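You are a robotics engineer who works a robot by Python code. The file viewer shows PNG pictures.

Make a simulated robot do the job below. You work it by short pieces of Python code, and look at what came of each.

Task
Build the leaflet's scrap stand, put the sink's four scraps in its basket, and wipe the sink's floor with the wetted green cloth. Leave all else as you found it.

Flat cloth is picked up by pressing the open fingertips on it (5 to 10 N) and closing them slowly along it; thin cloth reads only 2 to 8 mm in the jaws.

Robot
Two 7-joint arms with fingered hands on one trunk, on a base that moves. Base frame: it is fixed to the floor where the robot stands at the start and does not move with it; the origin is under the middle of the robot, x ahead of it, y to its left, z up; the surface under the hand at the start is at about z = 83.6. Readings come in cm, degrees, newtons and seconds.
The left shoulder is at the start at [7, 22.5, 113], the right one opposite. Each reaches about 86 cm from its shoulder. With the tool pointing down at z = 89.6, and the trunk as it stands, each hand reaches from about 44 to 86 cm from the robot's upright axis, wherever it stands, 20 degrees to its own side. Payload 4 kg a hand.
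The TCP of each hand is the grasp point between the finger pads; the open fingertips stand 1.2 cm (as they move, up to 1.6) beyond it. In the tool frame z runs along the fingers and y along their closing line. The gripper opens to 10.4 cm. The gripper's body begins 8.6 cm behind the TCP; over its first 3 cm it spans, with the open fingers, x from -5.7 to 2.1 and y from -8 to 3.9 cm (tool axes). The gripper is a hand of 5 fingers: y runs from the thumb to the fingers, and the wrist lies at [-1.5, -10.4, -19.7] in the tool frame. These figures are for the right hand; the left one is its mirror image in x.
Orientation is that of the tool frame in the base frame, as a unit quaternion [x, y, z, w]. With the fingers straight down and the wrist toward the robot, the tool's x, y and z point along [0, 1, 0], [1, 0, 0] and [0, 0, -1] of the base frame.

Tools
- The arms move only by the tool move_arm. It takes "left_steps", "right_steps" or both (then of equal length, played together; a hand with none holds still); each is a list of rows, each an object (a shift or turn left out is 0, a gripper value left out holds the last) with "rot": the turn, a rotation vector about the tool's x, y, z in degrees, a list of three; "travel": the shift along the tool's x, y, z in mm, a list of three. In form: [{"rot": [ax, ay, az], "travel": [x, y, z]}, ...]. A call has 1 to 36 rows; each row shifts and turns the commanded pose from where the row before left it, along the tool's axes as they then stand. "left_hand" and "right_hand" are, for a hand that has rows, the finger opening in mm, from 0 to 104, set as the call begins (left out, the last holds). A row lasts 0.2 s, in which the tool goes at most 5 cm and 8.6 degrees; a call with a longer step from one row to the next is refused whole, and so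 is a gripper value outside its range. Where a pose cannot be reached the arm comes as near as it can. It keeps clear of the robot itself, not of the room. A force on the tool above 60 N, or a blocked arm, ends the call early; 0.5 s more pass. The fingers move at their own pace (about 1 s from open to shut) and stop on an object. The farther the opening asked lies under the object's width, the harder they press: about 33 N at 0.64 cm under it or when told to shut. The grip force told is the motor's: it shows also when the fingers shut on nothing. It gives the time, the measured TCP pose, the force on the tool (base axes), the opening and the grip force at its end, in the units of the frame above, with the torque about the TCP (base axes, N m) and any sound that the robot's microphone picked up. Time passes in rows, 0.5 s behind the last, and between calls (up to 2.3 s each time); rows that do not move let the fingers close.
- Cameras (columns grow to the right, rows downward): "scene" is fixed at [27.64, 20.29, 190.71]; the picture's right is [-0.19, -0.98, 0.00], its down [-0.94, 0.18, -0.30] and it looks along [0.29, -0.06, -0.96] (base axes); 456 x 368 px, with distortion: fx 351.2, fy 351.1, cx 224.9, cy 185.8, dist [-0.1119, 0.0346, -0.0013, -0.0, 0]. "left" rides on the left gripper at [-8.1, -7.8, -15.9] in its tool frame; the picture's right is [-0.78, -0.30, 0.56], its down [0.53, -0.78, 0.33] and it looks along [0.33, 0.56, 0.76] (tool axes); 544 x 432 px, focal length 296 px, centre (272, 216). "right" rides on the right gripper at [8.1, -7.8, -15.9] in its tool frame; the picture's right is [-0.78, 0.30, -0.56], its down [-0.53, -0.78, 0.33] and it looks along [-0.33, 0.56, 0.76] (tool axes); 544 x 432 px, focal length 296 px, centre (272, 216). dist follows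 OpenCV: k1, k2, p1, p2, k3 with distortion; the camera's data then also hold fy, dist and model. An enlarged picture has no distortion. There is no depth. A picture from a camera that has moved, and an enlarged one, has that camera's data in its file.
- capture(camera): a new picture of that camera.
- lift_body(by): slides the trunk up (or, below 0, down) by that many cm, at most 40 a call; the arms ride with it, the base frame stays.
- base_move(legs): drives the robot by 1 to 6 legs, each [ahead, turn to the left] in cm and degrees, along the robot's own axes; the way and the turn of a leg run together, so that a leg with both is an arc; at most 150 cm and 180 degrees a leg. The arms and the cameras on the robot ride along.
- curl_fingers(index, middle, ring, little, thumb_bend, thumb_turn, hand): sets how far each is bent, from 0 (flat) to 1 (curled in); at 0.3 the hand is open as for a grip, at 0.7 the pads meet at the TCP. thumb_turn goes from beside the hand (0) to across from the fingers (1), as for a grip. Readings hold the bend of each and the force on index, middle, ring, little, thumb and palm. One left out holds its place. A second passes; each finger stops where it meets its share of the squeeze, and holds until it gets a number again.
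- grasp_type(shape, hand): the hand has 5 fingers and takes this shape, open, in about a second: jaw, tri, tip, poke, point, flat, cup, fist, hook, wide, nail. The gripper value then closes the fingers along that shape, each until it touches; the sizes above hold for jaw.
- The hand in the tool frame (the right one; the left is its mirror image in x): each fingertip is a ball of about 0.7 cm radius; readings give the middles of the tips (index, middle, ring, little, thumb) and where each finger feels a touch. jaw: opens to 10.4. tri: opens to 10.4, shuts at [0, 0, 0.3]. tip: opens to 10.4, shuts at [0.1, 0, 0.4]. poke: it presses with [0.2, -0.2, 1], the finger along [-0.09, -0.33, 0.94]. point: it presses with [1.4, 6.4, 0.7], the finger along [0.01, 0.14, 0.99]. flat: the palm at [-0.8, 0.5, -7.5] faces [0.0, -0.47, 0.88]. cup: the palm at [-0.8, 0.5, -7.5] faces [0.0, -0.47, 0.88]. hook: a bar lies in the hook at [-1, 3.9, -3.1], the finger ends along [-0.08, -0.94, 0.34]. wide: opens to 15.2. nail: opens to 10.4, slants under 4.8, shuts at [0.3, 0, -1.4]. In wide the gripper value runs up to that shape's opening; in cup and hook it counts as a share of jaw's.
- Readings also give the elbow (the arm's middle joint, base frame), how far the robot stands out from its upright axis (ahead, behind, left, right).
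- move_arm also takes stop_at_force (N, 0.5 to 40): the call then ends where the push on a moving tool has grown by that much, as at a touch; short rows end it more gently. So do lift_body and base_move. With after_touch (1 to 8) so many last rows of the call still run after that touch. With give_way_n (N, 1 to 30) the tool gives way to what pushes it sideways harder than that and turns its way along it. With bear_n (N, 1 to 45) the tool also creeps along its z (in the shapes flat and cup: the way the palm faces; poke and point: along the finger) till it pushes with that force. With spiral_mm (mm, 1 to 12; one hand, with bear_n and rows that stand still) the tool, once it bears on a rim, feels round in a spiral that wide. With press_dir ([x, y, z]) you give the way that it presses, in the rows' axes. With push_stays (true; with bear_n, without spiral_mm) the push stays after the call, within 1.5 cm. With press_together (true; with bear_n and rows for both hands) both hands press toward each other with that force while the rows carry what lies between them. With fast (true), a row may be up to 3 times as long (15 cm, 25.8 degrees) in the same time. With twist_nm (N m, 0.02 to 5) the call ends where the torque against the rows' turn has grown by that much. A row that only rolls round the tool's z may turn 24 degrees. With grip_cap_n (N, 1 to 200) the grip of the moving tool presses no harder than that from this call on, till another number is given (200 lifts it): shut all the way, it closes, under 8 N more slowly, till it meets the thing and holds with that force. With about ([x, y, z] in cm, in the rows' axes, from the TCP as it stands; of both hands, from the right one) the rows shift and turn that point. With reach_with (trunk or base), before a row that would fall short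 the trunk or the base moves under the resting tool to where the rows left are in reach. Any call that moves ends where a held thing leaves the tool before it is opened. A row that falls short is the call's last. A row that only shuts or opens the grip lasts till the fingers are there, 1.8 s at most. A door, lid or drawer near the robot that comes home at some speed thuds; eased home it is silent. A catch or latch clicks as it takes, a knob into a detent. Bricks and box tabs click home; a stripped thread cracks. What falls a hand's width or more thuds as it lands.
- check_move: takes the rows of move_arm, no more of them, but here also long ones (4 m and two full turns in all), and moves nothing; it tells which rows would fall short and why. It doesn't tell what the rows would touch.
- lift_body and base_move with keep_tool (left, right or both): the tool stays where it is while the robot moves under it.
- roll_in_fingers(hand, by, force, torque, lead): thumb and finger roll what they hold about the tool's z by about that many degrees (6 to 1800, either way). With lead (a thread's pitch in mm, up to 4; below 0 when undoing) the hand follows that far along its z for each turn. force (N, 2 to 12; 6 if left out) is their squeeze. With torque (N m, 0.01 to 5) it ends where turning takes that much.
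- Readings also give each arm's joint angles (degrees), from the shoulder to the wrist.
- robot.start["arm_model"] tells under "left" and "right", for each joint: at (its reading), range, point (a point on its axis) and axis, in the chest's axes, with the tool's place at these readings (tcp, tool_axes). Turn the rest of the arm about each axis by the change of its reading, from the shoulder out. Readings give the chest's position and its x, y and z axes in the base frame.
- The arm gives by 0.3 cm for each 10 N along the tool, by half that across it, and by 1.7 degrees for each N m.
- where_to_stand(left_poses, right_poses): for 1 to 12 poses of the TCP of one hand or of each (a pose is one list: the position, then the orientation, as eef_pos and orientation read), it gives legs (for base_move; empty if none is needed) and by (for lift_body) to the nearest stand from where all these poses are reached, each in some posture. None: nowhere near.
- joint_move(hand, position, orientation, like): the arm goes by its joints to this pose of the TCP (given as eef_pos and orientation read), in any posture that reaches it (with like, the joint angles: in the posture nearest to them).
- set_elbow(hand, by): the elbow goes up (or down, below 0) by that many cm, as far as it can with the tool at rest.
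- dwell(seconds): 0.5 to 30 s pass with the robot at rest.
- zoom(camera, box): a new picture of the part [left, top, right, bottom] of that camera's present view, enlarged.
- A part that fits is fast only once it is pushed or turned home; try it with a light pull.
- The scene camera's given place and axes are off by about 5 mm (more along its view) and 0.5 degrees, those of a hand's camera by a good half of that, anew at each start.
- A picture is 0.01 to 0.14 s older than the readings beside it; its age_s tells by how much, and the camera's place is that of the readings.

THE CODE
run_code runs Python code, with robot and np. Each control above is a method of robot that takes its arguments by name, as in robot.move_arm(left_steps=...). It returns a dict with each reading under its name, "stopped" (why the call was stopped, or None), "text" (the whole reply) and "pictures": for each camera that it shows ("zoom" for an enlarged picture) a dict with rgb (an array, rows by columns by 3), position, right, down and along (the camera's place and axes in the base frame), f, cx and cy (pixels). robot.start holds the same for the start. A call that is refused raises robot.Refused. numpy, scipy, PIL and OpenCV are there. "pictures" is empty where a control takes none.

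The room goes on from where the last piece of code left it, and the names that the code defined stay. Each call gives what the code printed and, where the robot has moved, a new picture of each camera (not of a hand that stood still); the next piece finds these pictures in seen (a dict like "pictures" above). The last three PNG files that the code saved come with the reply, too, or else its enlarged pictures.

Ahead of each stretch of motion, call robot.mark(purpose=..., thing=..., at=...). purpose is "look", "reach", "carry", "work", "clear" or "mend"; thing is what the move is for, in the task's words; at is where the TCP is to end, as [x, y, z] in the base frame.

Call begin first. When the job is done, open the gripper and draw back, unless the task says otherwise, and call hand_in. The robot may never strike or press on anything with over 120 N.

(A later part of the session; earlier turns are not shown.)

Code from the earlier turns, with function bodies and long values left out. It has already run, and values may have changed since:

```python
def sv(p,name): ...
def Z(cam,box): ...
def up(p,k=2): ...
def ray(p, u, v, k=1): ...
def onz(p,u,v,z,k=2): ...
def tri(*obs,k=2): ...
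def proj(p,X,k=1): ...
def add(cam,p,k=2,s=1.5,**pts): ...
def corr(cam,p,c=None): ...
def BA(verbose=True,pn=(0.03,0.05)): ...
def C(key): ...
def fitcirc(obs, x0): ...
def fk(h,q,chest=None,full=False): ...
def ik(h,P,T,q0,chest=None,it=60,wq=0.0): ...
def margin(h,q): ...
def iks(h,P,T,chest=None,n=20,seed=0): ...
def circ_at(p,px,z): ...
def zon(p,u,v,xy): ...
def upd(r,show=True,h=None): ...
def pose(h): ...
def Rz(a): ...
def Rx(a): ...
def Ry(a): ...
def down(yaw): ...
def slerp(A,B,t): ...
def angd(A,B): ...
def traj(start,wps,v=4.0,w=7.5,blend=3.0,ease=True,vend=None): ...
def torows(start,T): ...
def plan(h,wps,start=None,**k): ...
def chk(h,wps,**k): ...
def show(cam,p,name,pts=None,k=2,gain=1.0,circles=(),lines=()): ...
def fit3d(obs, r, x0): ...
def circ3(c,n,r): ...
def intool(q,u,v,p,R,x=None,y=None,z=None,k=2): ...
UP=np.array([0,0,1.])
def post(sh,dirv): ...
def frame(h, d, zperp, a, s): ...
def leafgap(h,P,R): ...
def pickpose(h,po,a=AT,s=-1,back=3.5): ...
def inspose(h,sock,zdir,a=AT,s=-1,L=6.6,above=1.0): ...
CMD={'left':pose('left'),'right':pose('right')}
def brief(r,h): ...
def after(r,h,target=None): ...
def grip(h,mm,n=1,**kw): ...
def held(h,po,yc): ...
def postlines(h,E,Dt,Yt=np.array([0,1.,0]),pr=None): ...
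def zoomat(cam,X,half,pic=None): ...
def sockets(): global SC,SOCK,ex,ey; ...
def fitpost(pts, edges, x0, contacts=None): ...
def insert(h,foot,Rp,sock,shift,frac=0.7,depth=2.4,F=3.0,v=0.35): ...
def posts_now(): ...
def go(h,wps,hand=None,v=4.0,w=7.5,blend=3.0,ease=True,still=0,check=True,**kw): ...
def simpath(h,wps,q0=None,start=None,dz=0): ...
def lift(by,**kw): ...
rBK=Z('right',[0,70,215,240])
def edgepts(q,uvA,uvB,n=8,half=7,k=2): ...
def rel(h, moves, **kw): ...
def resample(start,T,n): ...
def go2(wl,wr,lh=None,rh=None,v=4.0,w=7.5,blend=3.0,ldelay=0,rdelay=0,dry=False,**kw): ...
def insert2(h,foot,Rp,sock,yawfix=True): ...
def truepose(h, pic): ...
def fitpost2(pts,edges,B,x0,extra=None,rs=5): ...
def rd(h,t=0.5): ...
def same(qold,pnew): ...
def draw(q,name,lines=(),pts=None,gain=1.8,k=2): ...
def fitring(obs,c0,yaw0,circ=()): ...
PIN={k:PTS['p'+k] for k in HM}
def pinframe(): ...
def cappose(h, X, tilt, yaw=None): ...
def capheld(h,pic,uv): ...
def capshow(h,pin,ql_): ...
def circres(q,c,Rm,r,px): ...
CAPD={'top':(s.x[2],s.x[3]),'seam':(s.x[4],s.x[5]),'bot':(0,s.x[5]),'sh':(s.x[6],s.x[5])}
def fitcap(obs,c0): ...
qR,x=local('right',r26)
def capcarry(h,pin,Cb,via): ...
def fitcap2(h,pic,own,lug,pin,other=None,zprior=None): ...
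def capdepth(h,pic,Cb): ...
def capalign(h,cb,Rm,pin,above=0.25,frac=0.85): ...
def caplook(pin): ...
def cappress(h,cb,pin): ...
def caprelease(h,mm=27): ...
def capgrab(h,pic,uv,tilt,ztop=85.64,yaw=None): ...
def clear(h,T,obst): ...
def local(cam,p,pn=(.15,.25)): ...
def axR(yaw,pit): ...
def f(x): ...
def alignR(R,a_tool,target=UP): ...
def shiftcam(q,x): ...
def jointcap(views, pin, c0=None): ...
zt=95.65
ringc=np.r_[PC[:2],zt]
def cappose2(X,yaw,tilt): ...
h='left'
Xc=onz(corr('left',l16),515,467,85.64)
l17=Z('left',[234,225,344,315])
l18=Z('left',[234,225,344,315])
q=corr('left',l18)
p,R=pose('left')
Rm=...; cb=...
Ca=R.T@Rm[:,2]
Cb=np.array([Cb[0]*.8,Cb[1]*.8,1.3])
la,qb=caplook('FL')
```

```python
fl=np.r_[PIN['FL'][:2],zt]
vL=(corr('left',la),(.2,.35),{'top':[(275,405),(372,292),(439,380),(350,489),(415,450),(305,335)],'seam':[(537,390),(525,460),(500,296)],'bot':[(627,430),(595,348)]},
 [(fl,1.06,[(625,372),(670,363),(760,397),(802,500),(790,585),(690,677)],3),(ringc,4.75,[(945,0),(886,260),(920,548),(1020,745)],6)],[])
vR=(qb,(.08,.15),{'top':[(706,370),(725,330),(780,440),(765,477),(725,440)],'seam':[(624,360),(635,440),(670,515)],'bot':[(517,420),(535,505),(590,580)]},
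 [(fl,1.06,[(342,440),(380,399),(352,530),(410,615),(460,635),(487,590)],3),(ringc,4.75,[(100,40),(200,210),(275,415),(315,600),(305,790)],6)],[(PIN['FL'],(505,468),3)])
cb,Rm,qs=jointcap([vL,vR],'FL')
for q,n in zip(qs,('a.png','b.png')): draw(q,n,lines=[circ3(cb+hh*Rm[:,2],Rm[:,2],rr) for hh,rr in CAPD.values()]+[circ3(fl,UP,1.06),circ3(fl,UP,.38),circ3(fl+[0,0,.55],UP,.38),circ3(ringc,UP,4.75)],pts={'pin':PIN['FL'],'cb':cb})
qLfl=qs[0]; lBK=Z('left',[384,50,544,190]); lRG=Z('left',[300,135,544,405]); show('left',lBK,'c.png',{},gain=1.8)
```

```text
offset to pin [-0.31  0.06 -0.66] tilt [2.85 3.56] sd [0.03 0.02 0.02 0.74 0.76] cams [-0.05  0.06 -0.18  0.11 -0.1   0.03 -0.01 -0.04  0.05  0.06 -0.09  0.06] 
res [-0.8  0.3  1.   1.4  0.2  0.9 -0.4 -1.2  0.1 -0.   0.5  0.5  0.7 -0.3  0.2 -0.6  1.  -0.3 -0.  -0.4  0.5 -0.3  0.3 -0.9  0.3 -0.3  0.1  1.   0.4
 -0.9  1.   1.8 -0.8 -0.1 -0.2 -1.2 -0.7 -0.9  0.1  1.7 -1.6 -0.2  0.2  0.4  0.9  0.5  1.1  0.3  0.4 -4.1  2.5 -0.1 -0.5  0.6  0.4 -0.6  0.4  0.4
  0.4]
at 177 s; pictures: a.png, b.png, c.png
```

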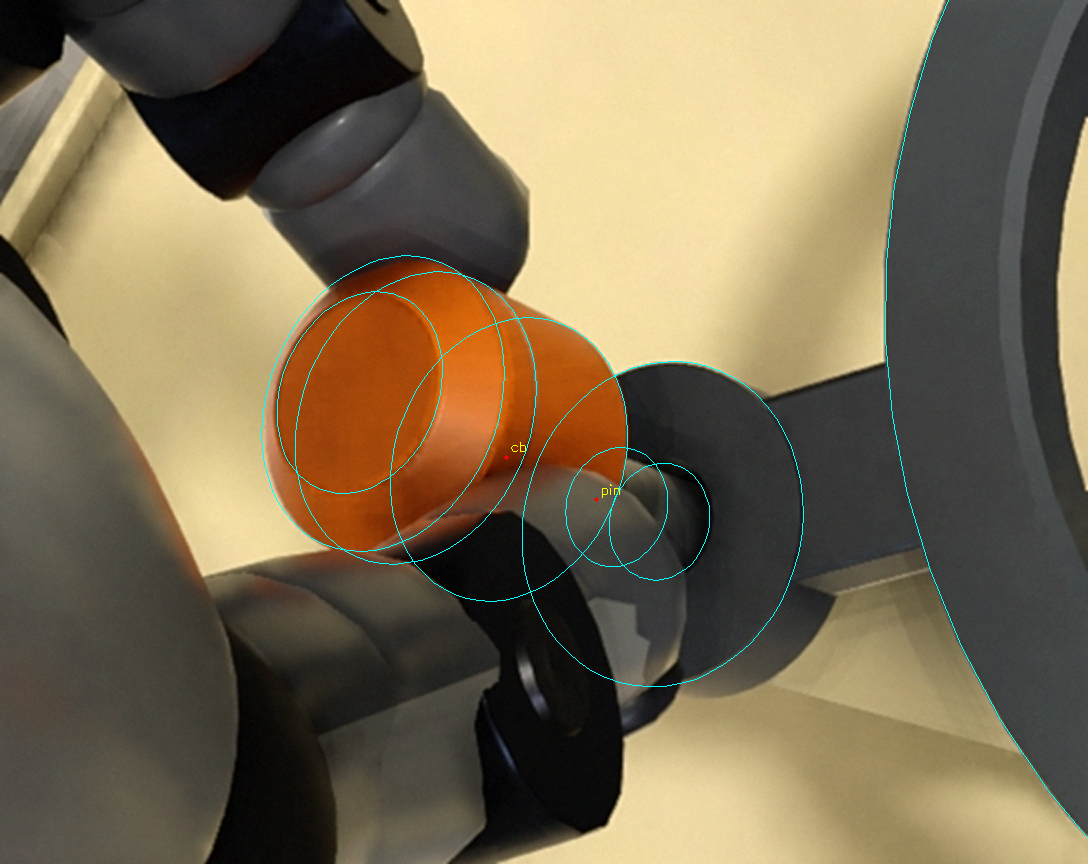

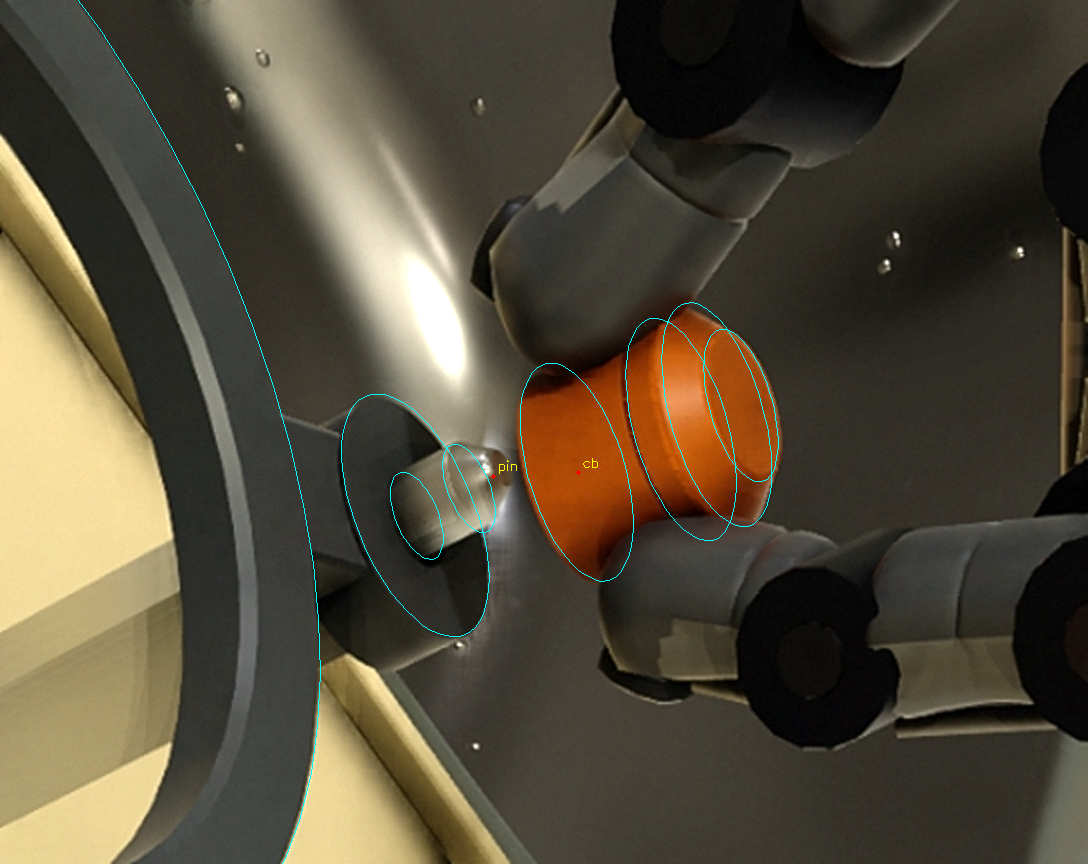

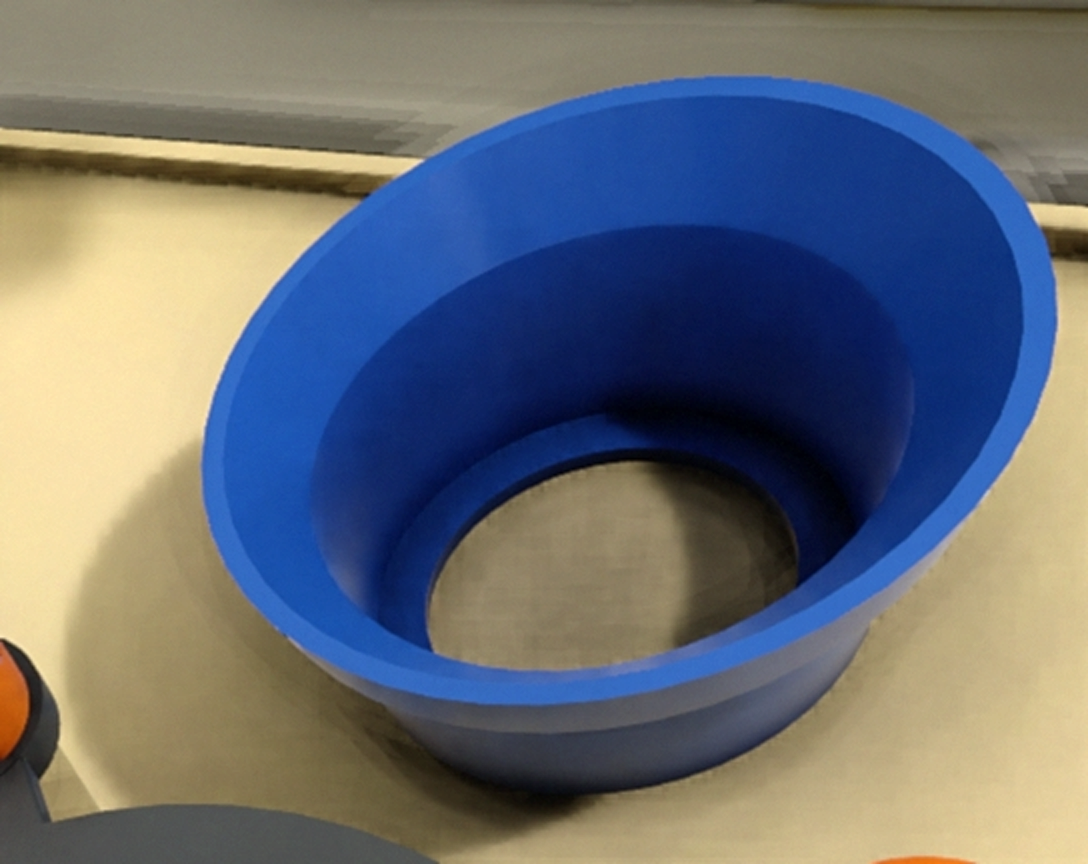

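```python
CMD['left']=pose('left')
r=capalign('left',cb,Rm,'FL',above=0.25,frac=0.85)
la,qb=caplook('FL')
```

```text
t=177.9 left pos=[51.52, -7.71, 97.73] F=[-0.6, 0.0, 0.0] T=[-0.02, 0.0, 0.01] w=1.45 gf=8.0 ff=[6.3, 0.0, 0.0, 0.0, 6.3, 0.0] q=[70.6, 17.7, -71.3, 103.6, 50.8, -72.7, 35.7] elbow=[37.18, 30.86, 108.6] chest=[0.02, -0.08, 118.96]
  tips [[-0.08, 1.31, 0.34], [0.81, -0.21, -5.92], [2.57, -0.36, -6.58], [3.72, -0.56, -6.93], [-0.14, -1.3, 0.22]] touch [[0.09, 0.95, 0.32], None, None, None, [0.11, -0.84, 0.22]]
  err [-0.06  0.06  0.09] 0.28 rows 3
at 178 s; pictures: scene, left, a.png, b.png
```

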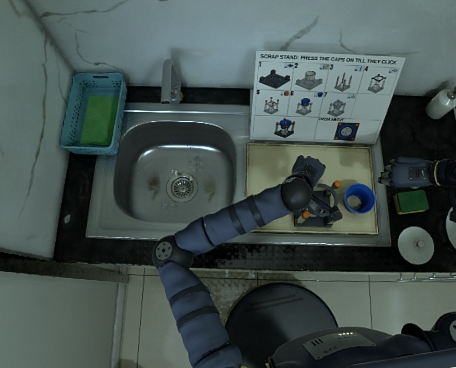

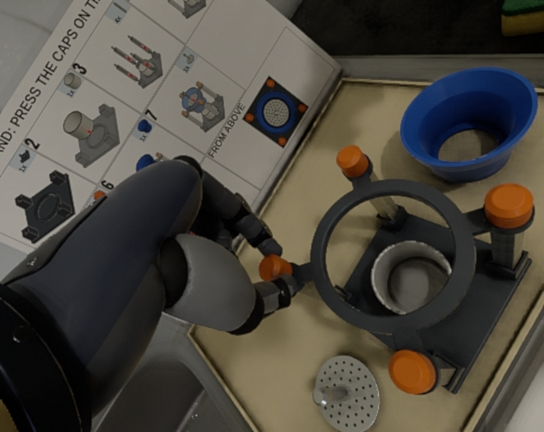

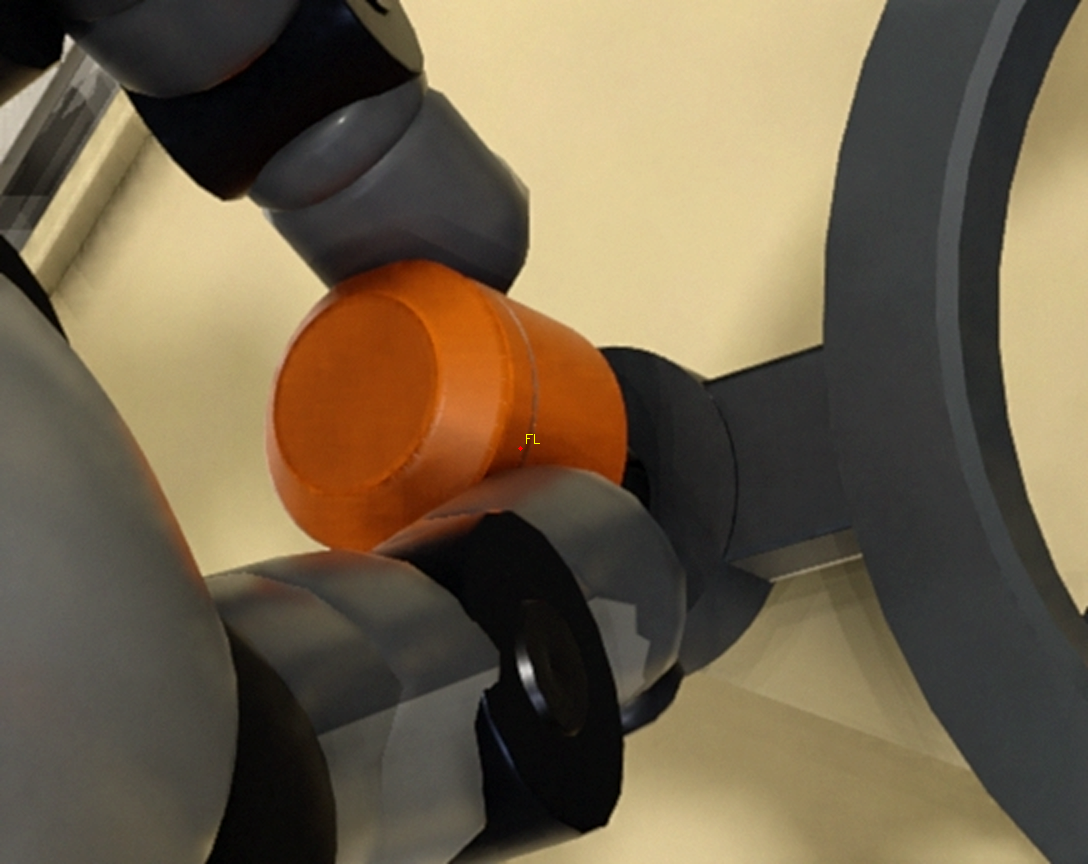

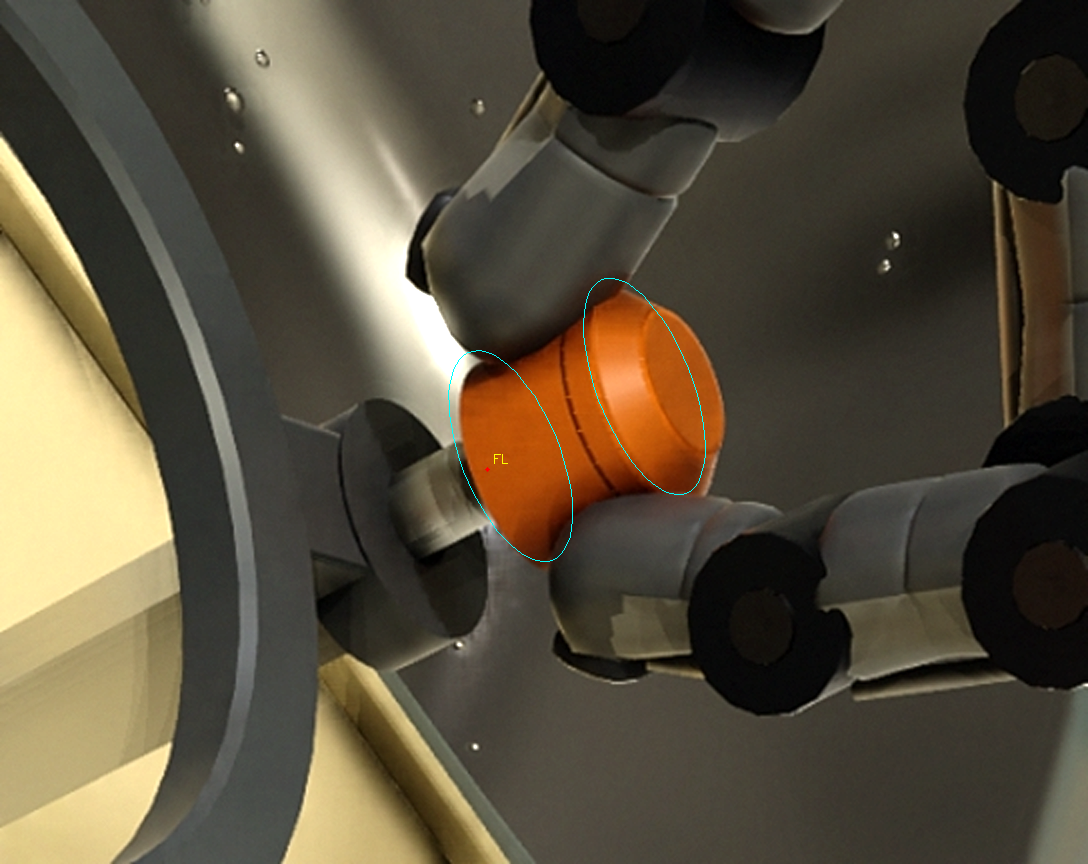

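```python
vL=(corr('left',la),(.2,.35),{'top':[(275,405),(372,292),(439,380),(350,489),(415,450),(305,335)],'seam':[(537,390),(525,460),(500,296)],'bot':[(627,430),(595,348)]},
 [(fl,1.06,[(610,347),(660,355),(705,383),(738,470),(726,555),(688,612)],3),(ringc,4.75,[(885,0),(823,340),(853,526),(960,765)],6)],[])
vR=(qb,(.08,.15),{'top':[(642,345),(665,307),(722,420),(708,450),(665,410)],'seam':[(562,345),(575,420),(612,492)],'bot':[(461,410),(480,495),(540,567)]},
 [(fl,1.06,[(342,440),(380,399),(352,530),(410,615),(460,635),(487,590)],3),(ringc,4.75,[(100,40),(200,210),(275,415),(315,600),(305,790)],6)],[])
cb,Rm,qs=jointcap([vL,vR],'FL')
if np.linalg.norm((cb-PIN['FL'])[:2])<0.2:
    r=cappress('left',cb,'FL'); la,qb=caplook('FL')
```

```text
offset to pin [ 0.05  0.04 -0.36] tilt [0.4  0.92] sd [0.03 0.02 0.02 0.73 0.75] cams [-0.06 -0.14 -0.16  0.16 -0.03 -0.03 -0.01 -0.04  0.02  0.08 -0.04  0.02] 
res [-0.7  0.3  0.9  1.3  0.   0.9 -0.5 -1.3  0.1  0.1  0.5  0.3  0.4 -0.8 -0.3 -0.4  0.9 -0.8 -0.2  0.1 -0.8 -0.3 -0.7 -0.8  0.5 -0.1 -0.1  0.8 -0.1
 -0.7  1.4  2.3 -0.1 -0.3 -1.   0.2 -1.2 -1.6  0.6  0.7 -0.8  0.9  0.9 -0.2  0.5  0.1  0.7 -0.   0.1 -0.1 -0.5  0.3  0.5 -0.2  0.1  0.1  0.1]
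t=179.6 left pos=[51.67, -7.6, 96.83] F=[0.0, 0.4, -0.3] T=[-0.02, -0.02, 0.0] w=1.45 gf=8.4 ff=[6.3, 0.1, 0.1, 0.0, 6.3, 0.0] q=[69.6, 18.1, -71.7, 103.3, 50.1, -71.7, 35.4] elbow=[37.41, 30.47, 108.65] chest=[0.03, -0.08, 118.96]
  tips [[-0.08, 1.31, 0.34], [0.81, -0.21, -5.92], [2.57, -0.36, -6.58], [3.72, -0.56, -6.93], [-0.14, -1.3, 0.22]] touch [[0.14, 0.9, 0.33], None, None, None, [0.13, -0.82, 0.23]]
on the pin by 0.5389370792050698
t=181.4 left pos=[51.36, -7.82, 96.21] F=[-3.8, -2.6, 7.5] T=[-0.01, 0.08, -0.03] w=1.12 gf=18.2 ff=[13.5, 0.1, 0.0, 0.1, 19.3, 0.0] q=[68.6, 18.2, -72.0, 103.5, 49.1, -70.6, 35.4] elbow=[36.92, 31.01, 107.69] chest=[-0.2, -0.04, 118.97]
  tips [[-0.32, 0.74, 0.16], [0.81, -0.21, -5.92], [2.57, -0.36, -6.58], [3.72, -0.56, -6.93], [-0.05, -0.71, 0.1]] touch [[0.11, 0.71, 0.91], None, None, None, [0.37, -0.83, 0.82]]
  >> heard: snap
on the pin by 1.1589370792050744 snap
at 181 s; pictures: scene, left, a.png, b.png
```

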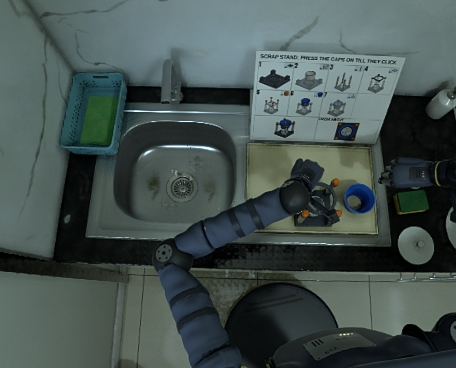

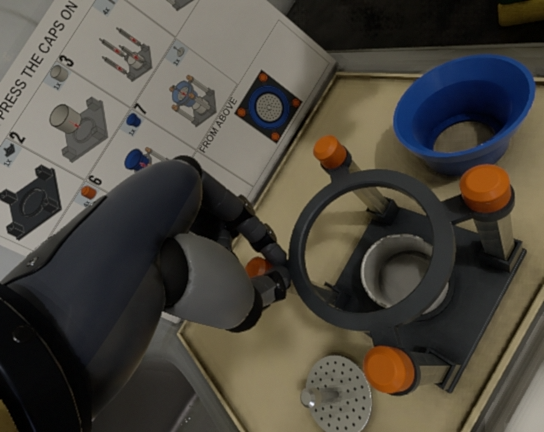

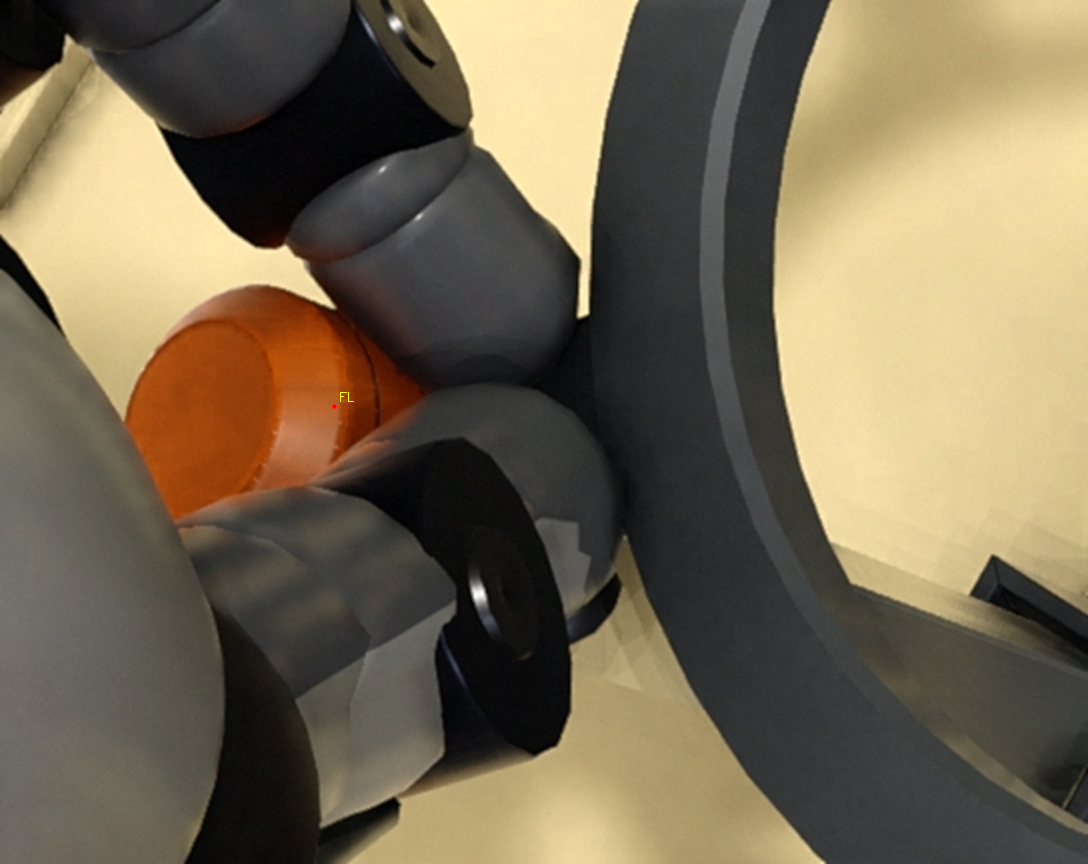

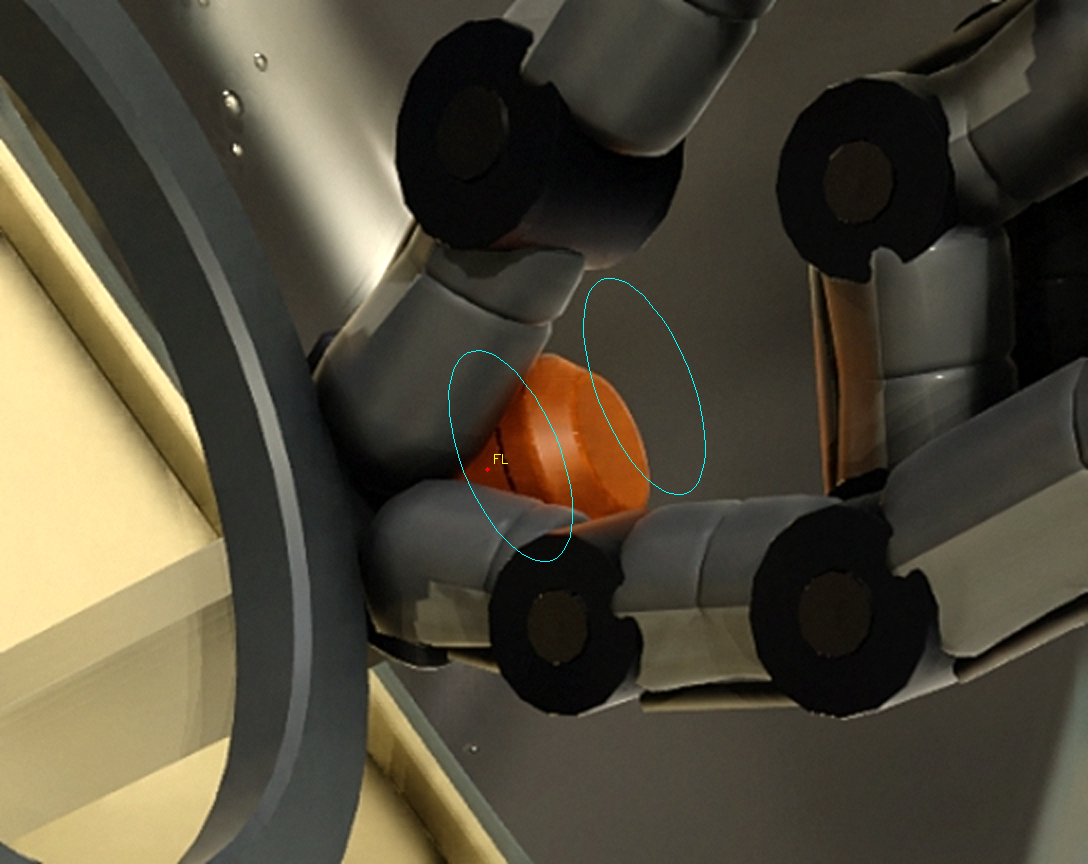

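```python
robot.mark(purpose='clear',thing='cap',at=list(pose(h)[0]+[0,0,3]))
r=rel(h,[[0,0,.25],[0,0,.25],[0,0,0]],left_hand=30)
la,qb=caplook('FL')
```

```text
t=182.4 left pos=[51.61, -7.51, 96.39] F=[0.0, 0.1, 0.0] T=[0.03, -0.01, 0.0] w=3.12 gf=0.1 ff=[0.0, 0.1, 0.0, 0.1, 0.0, 0.0] q=[68.8, 18.3, -71.9, 103.4, 49.4, -71.0, 35.2] elbow=[36.93, 31.14, 107.95] chest=[-0.0, -0.07, 118.88]
at 182 s; pictures: scene, left, a.png, b.png
```

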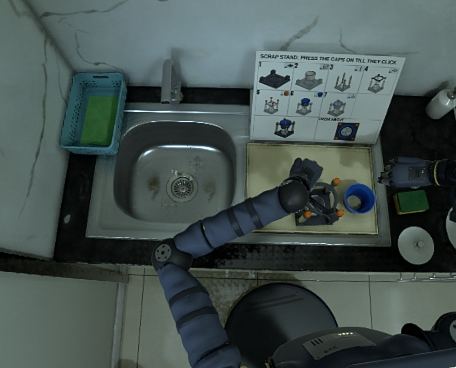

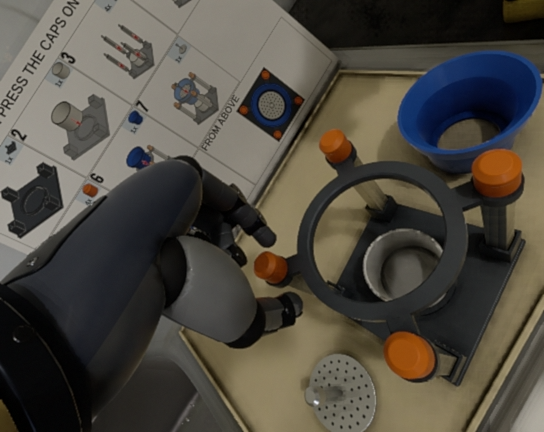

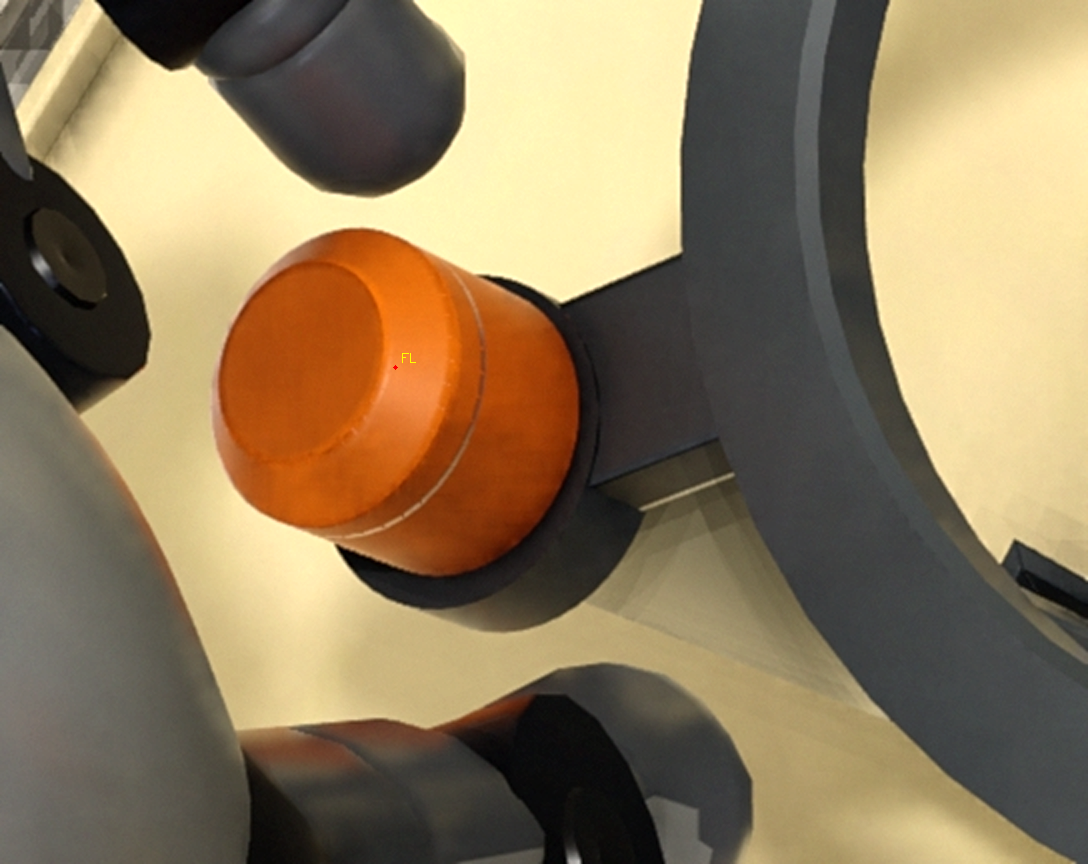

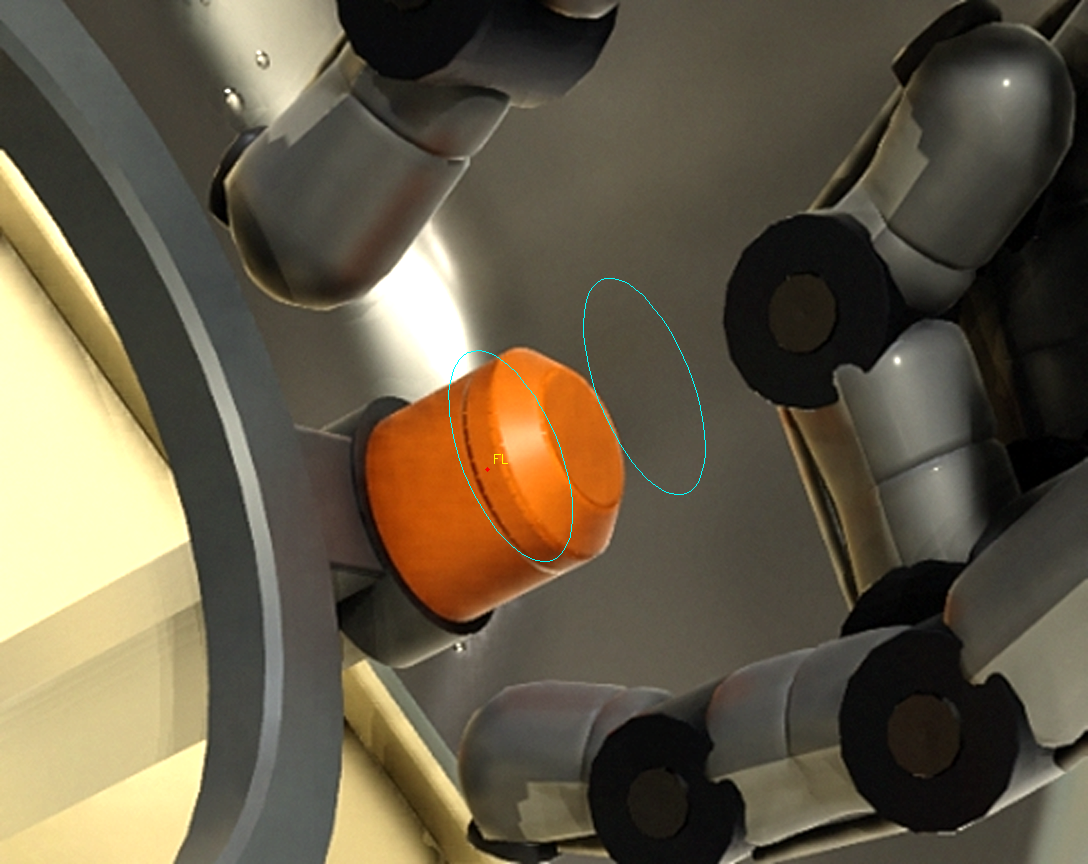

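```python
rfull=robot.capture(camera='right')['pictures']['right']; qf=same(qR,rfull)
draw(qf,'a.png',lines=[circ3(ringc,UP,4.75),circ3(ringc,UP,3.93)]+[circ3(np.r_[PIN[k][:2],97.2],UP,.61) for k in PIN],gain=1.8)
lRG=Z('left',[244,120,544,400]); ql=corr('left',lRG)
draw(ql,'b.png',lines=[circ3(ringc,UP,4.75),circ3(ringc,UP,3.93)]+[circ3(np.r_[PIN[k][:2],97.2],UP,.61) for k in PIN],gain=1.8)
```

```text
at 182 s; pictures: a.png, b.png
```

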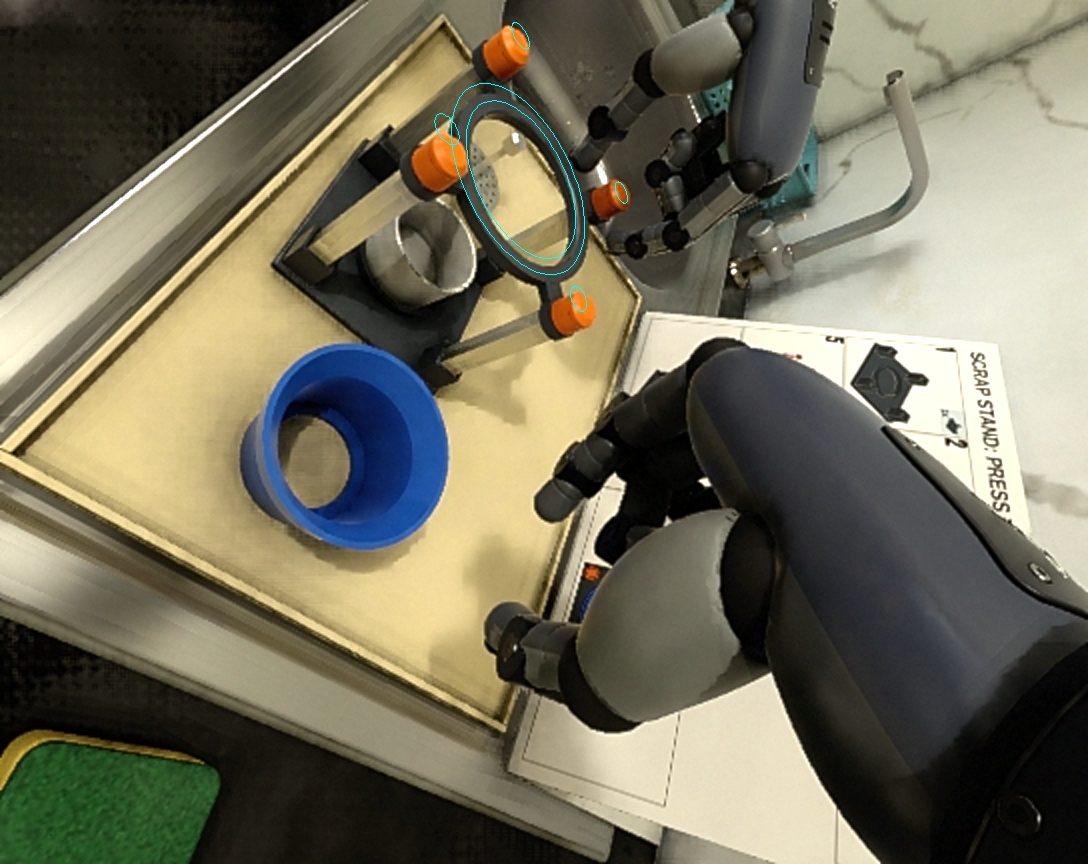

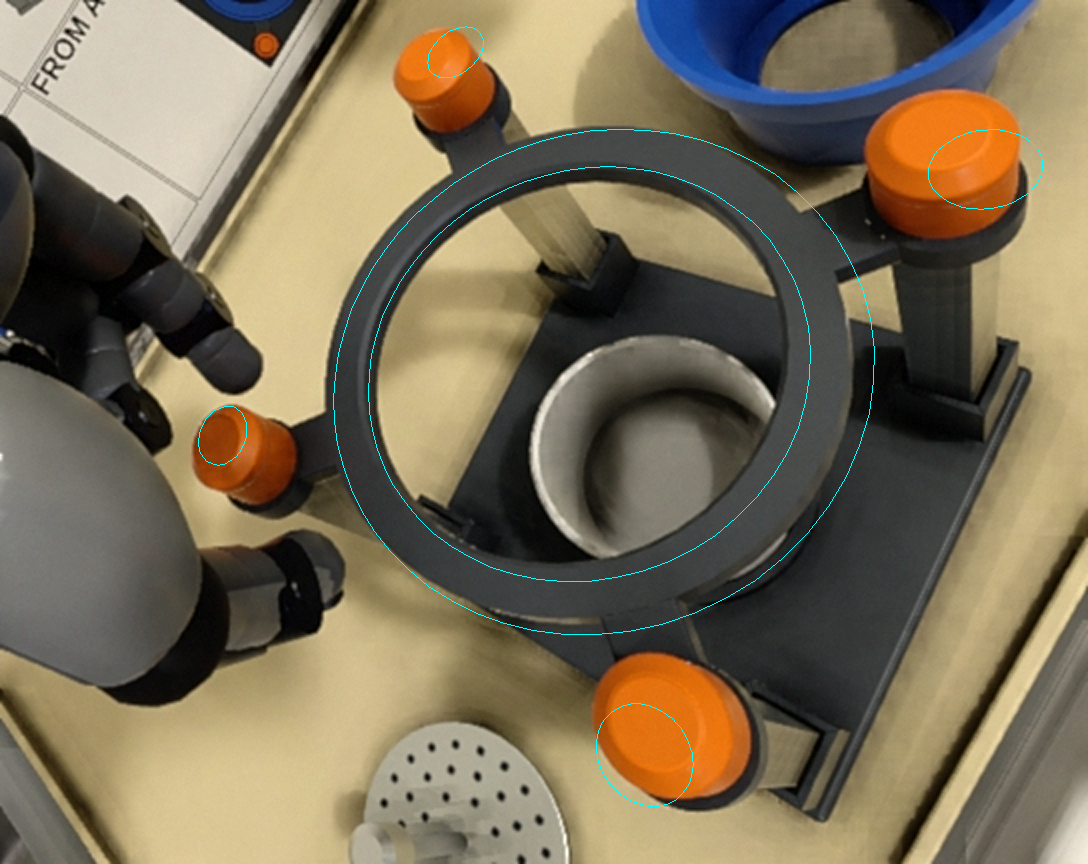

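```python
rRG=Z('right',[150,0,370,176]); qrr=same(qR,rRG); draw(qrr,'a.png',gain=1.6)
rBK2=Z('right',[100,160,250,280]); qrb=same(qR,rBK2); draw(qrb,'b.png',gain=1.6)
draw(corr('right',rBK),'c.png',gain=1.6)
```

```text
at 182 s; pictures: a.png, b.png, c.png
```

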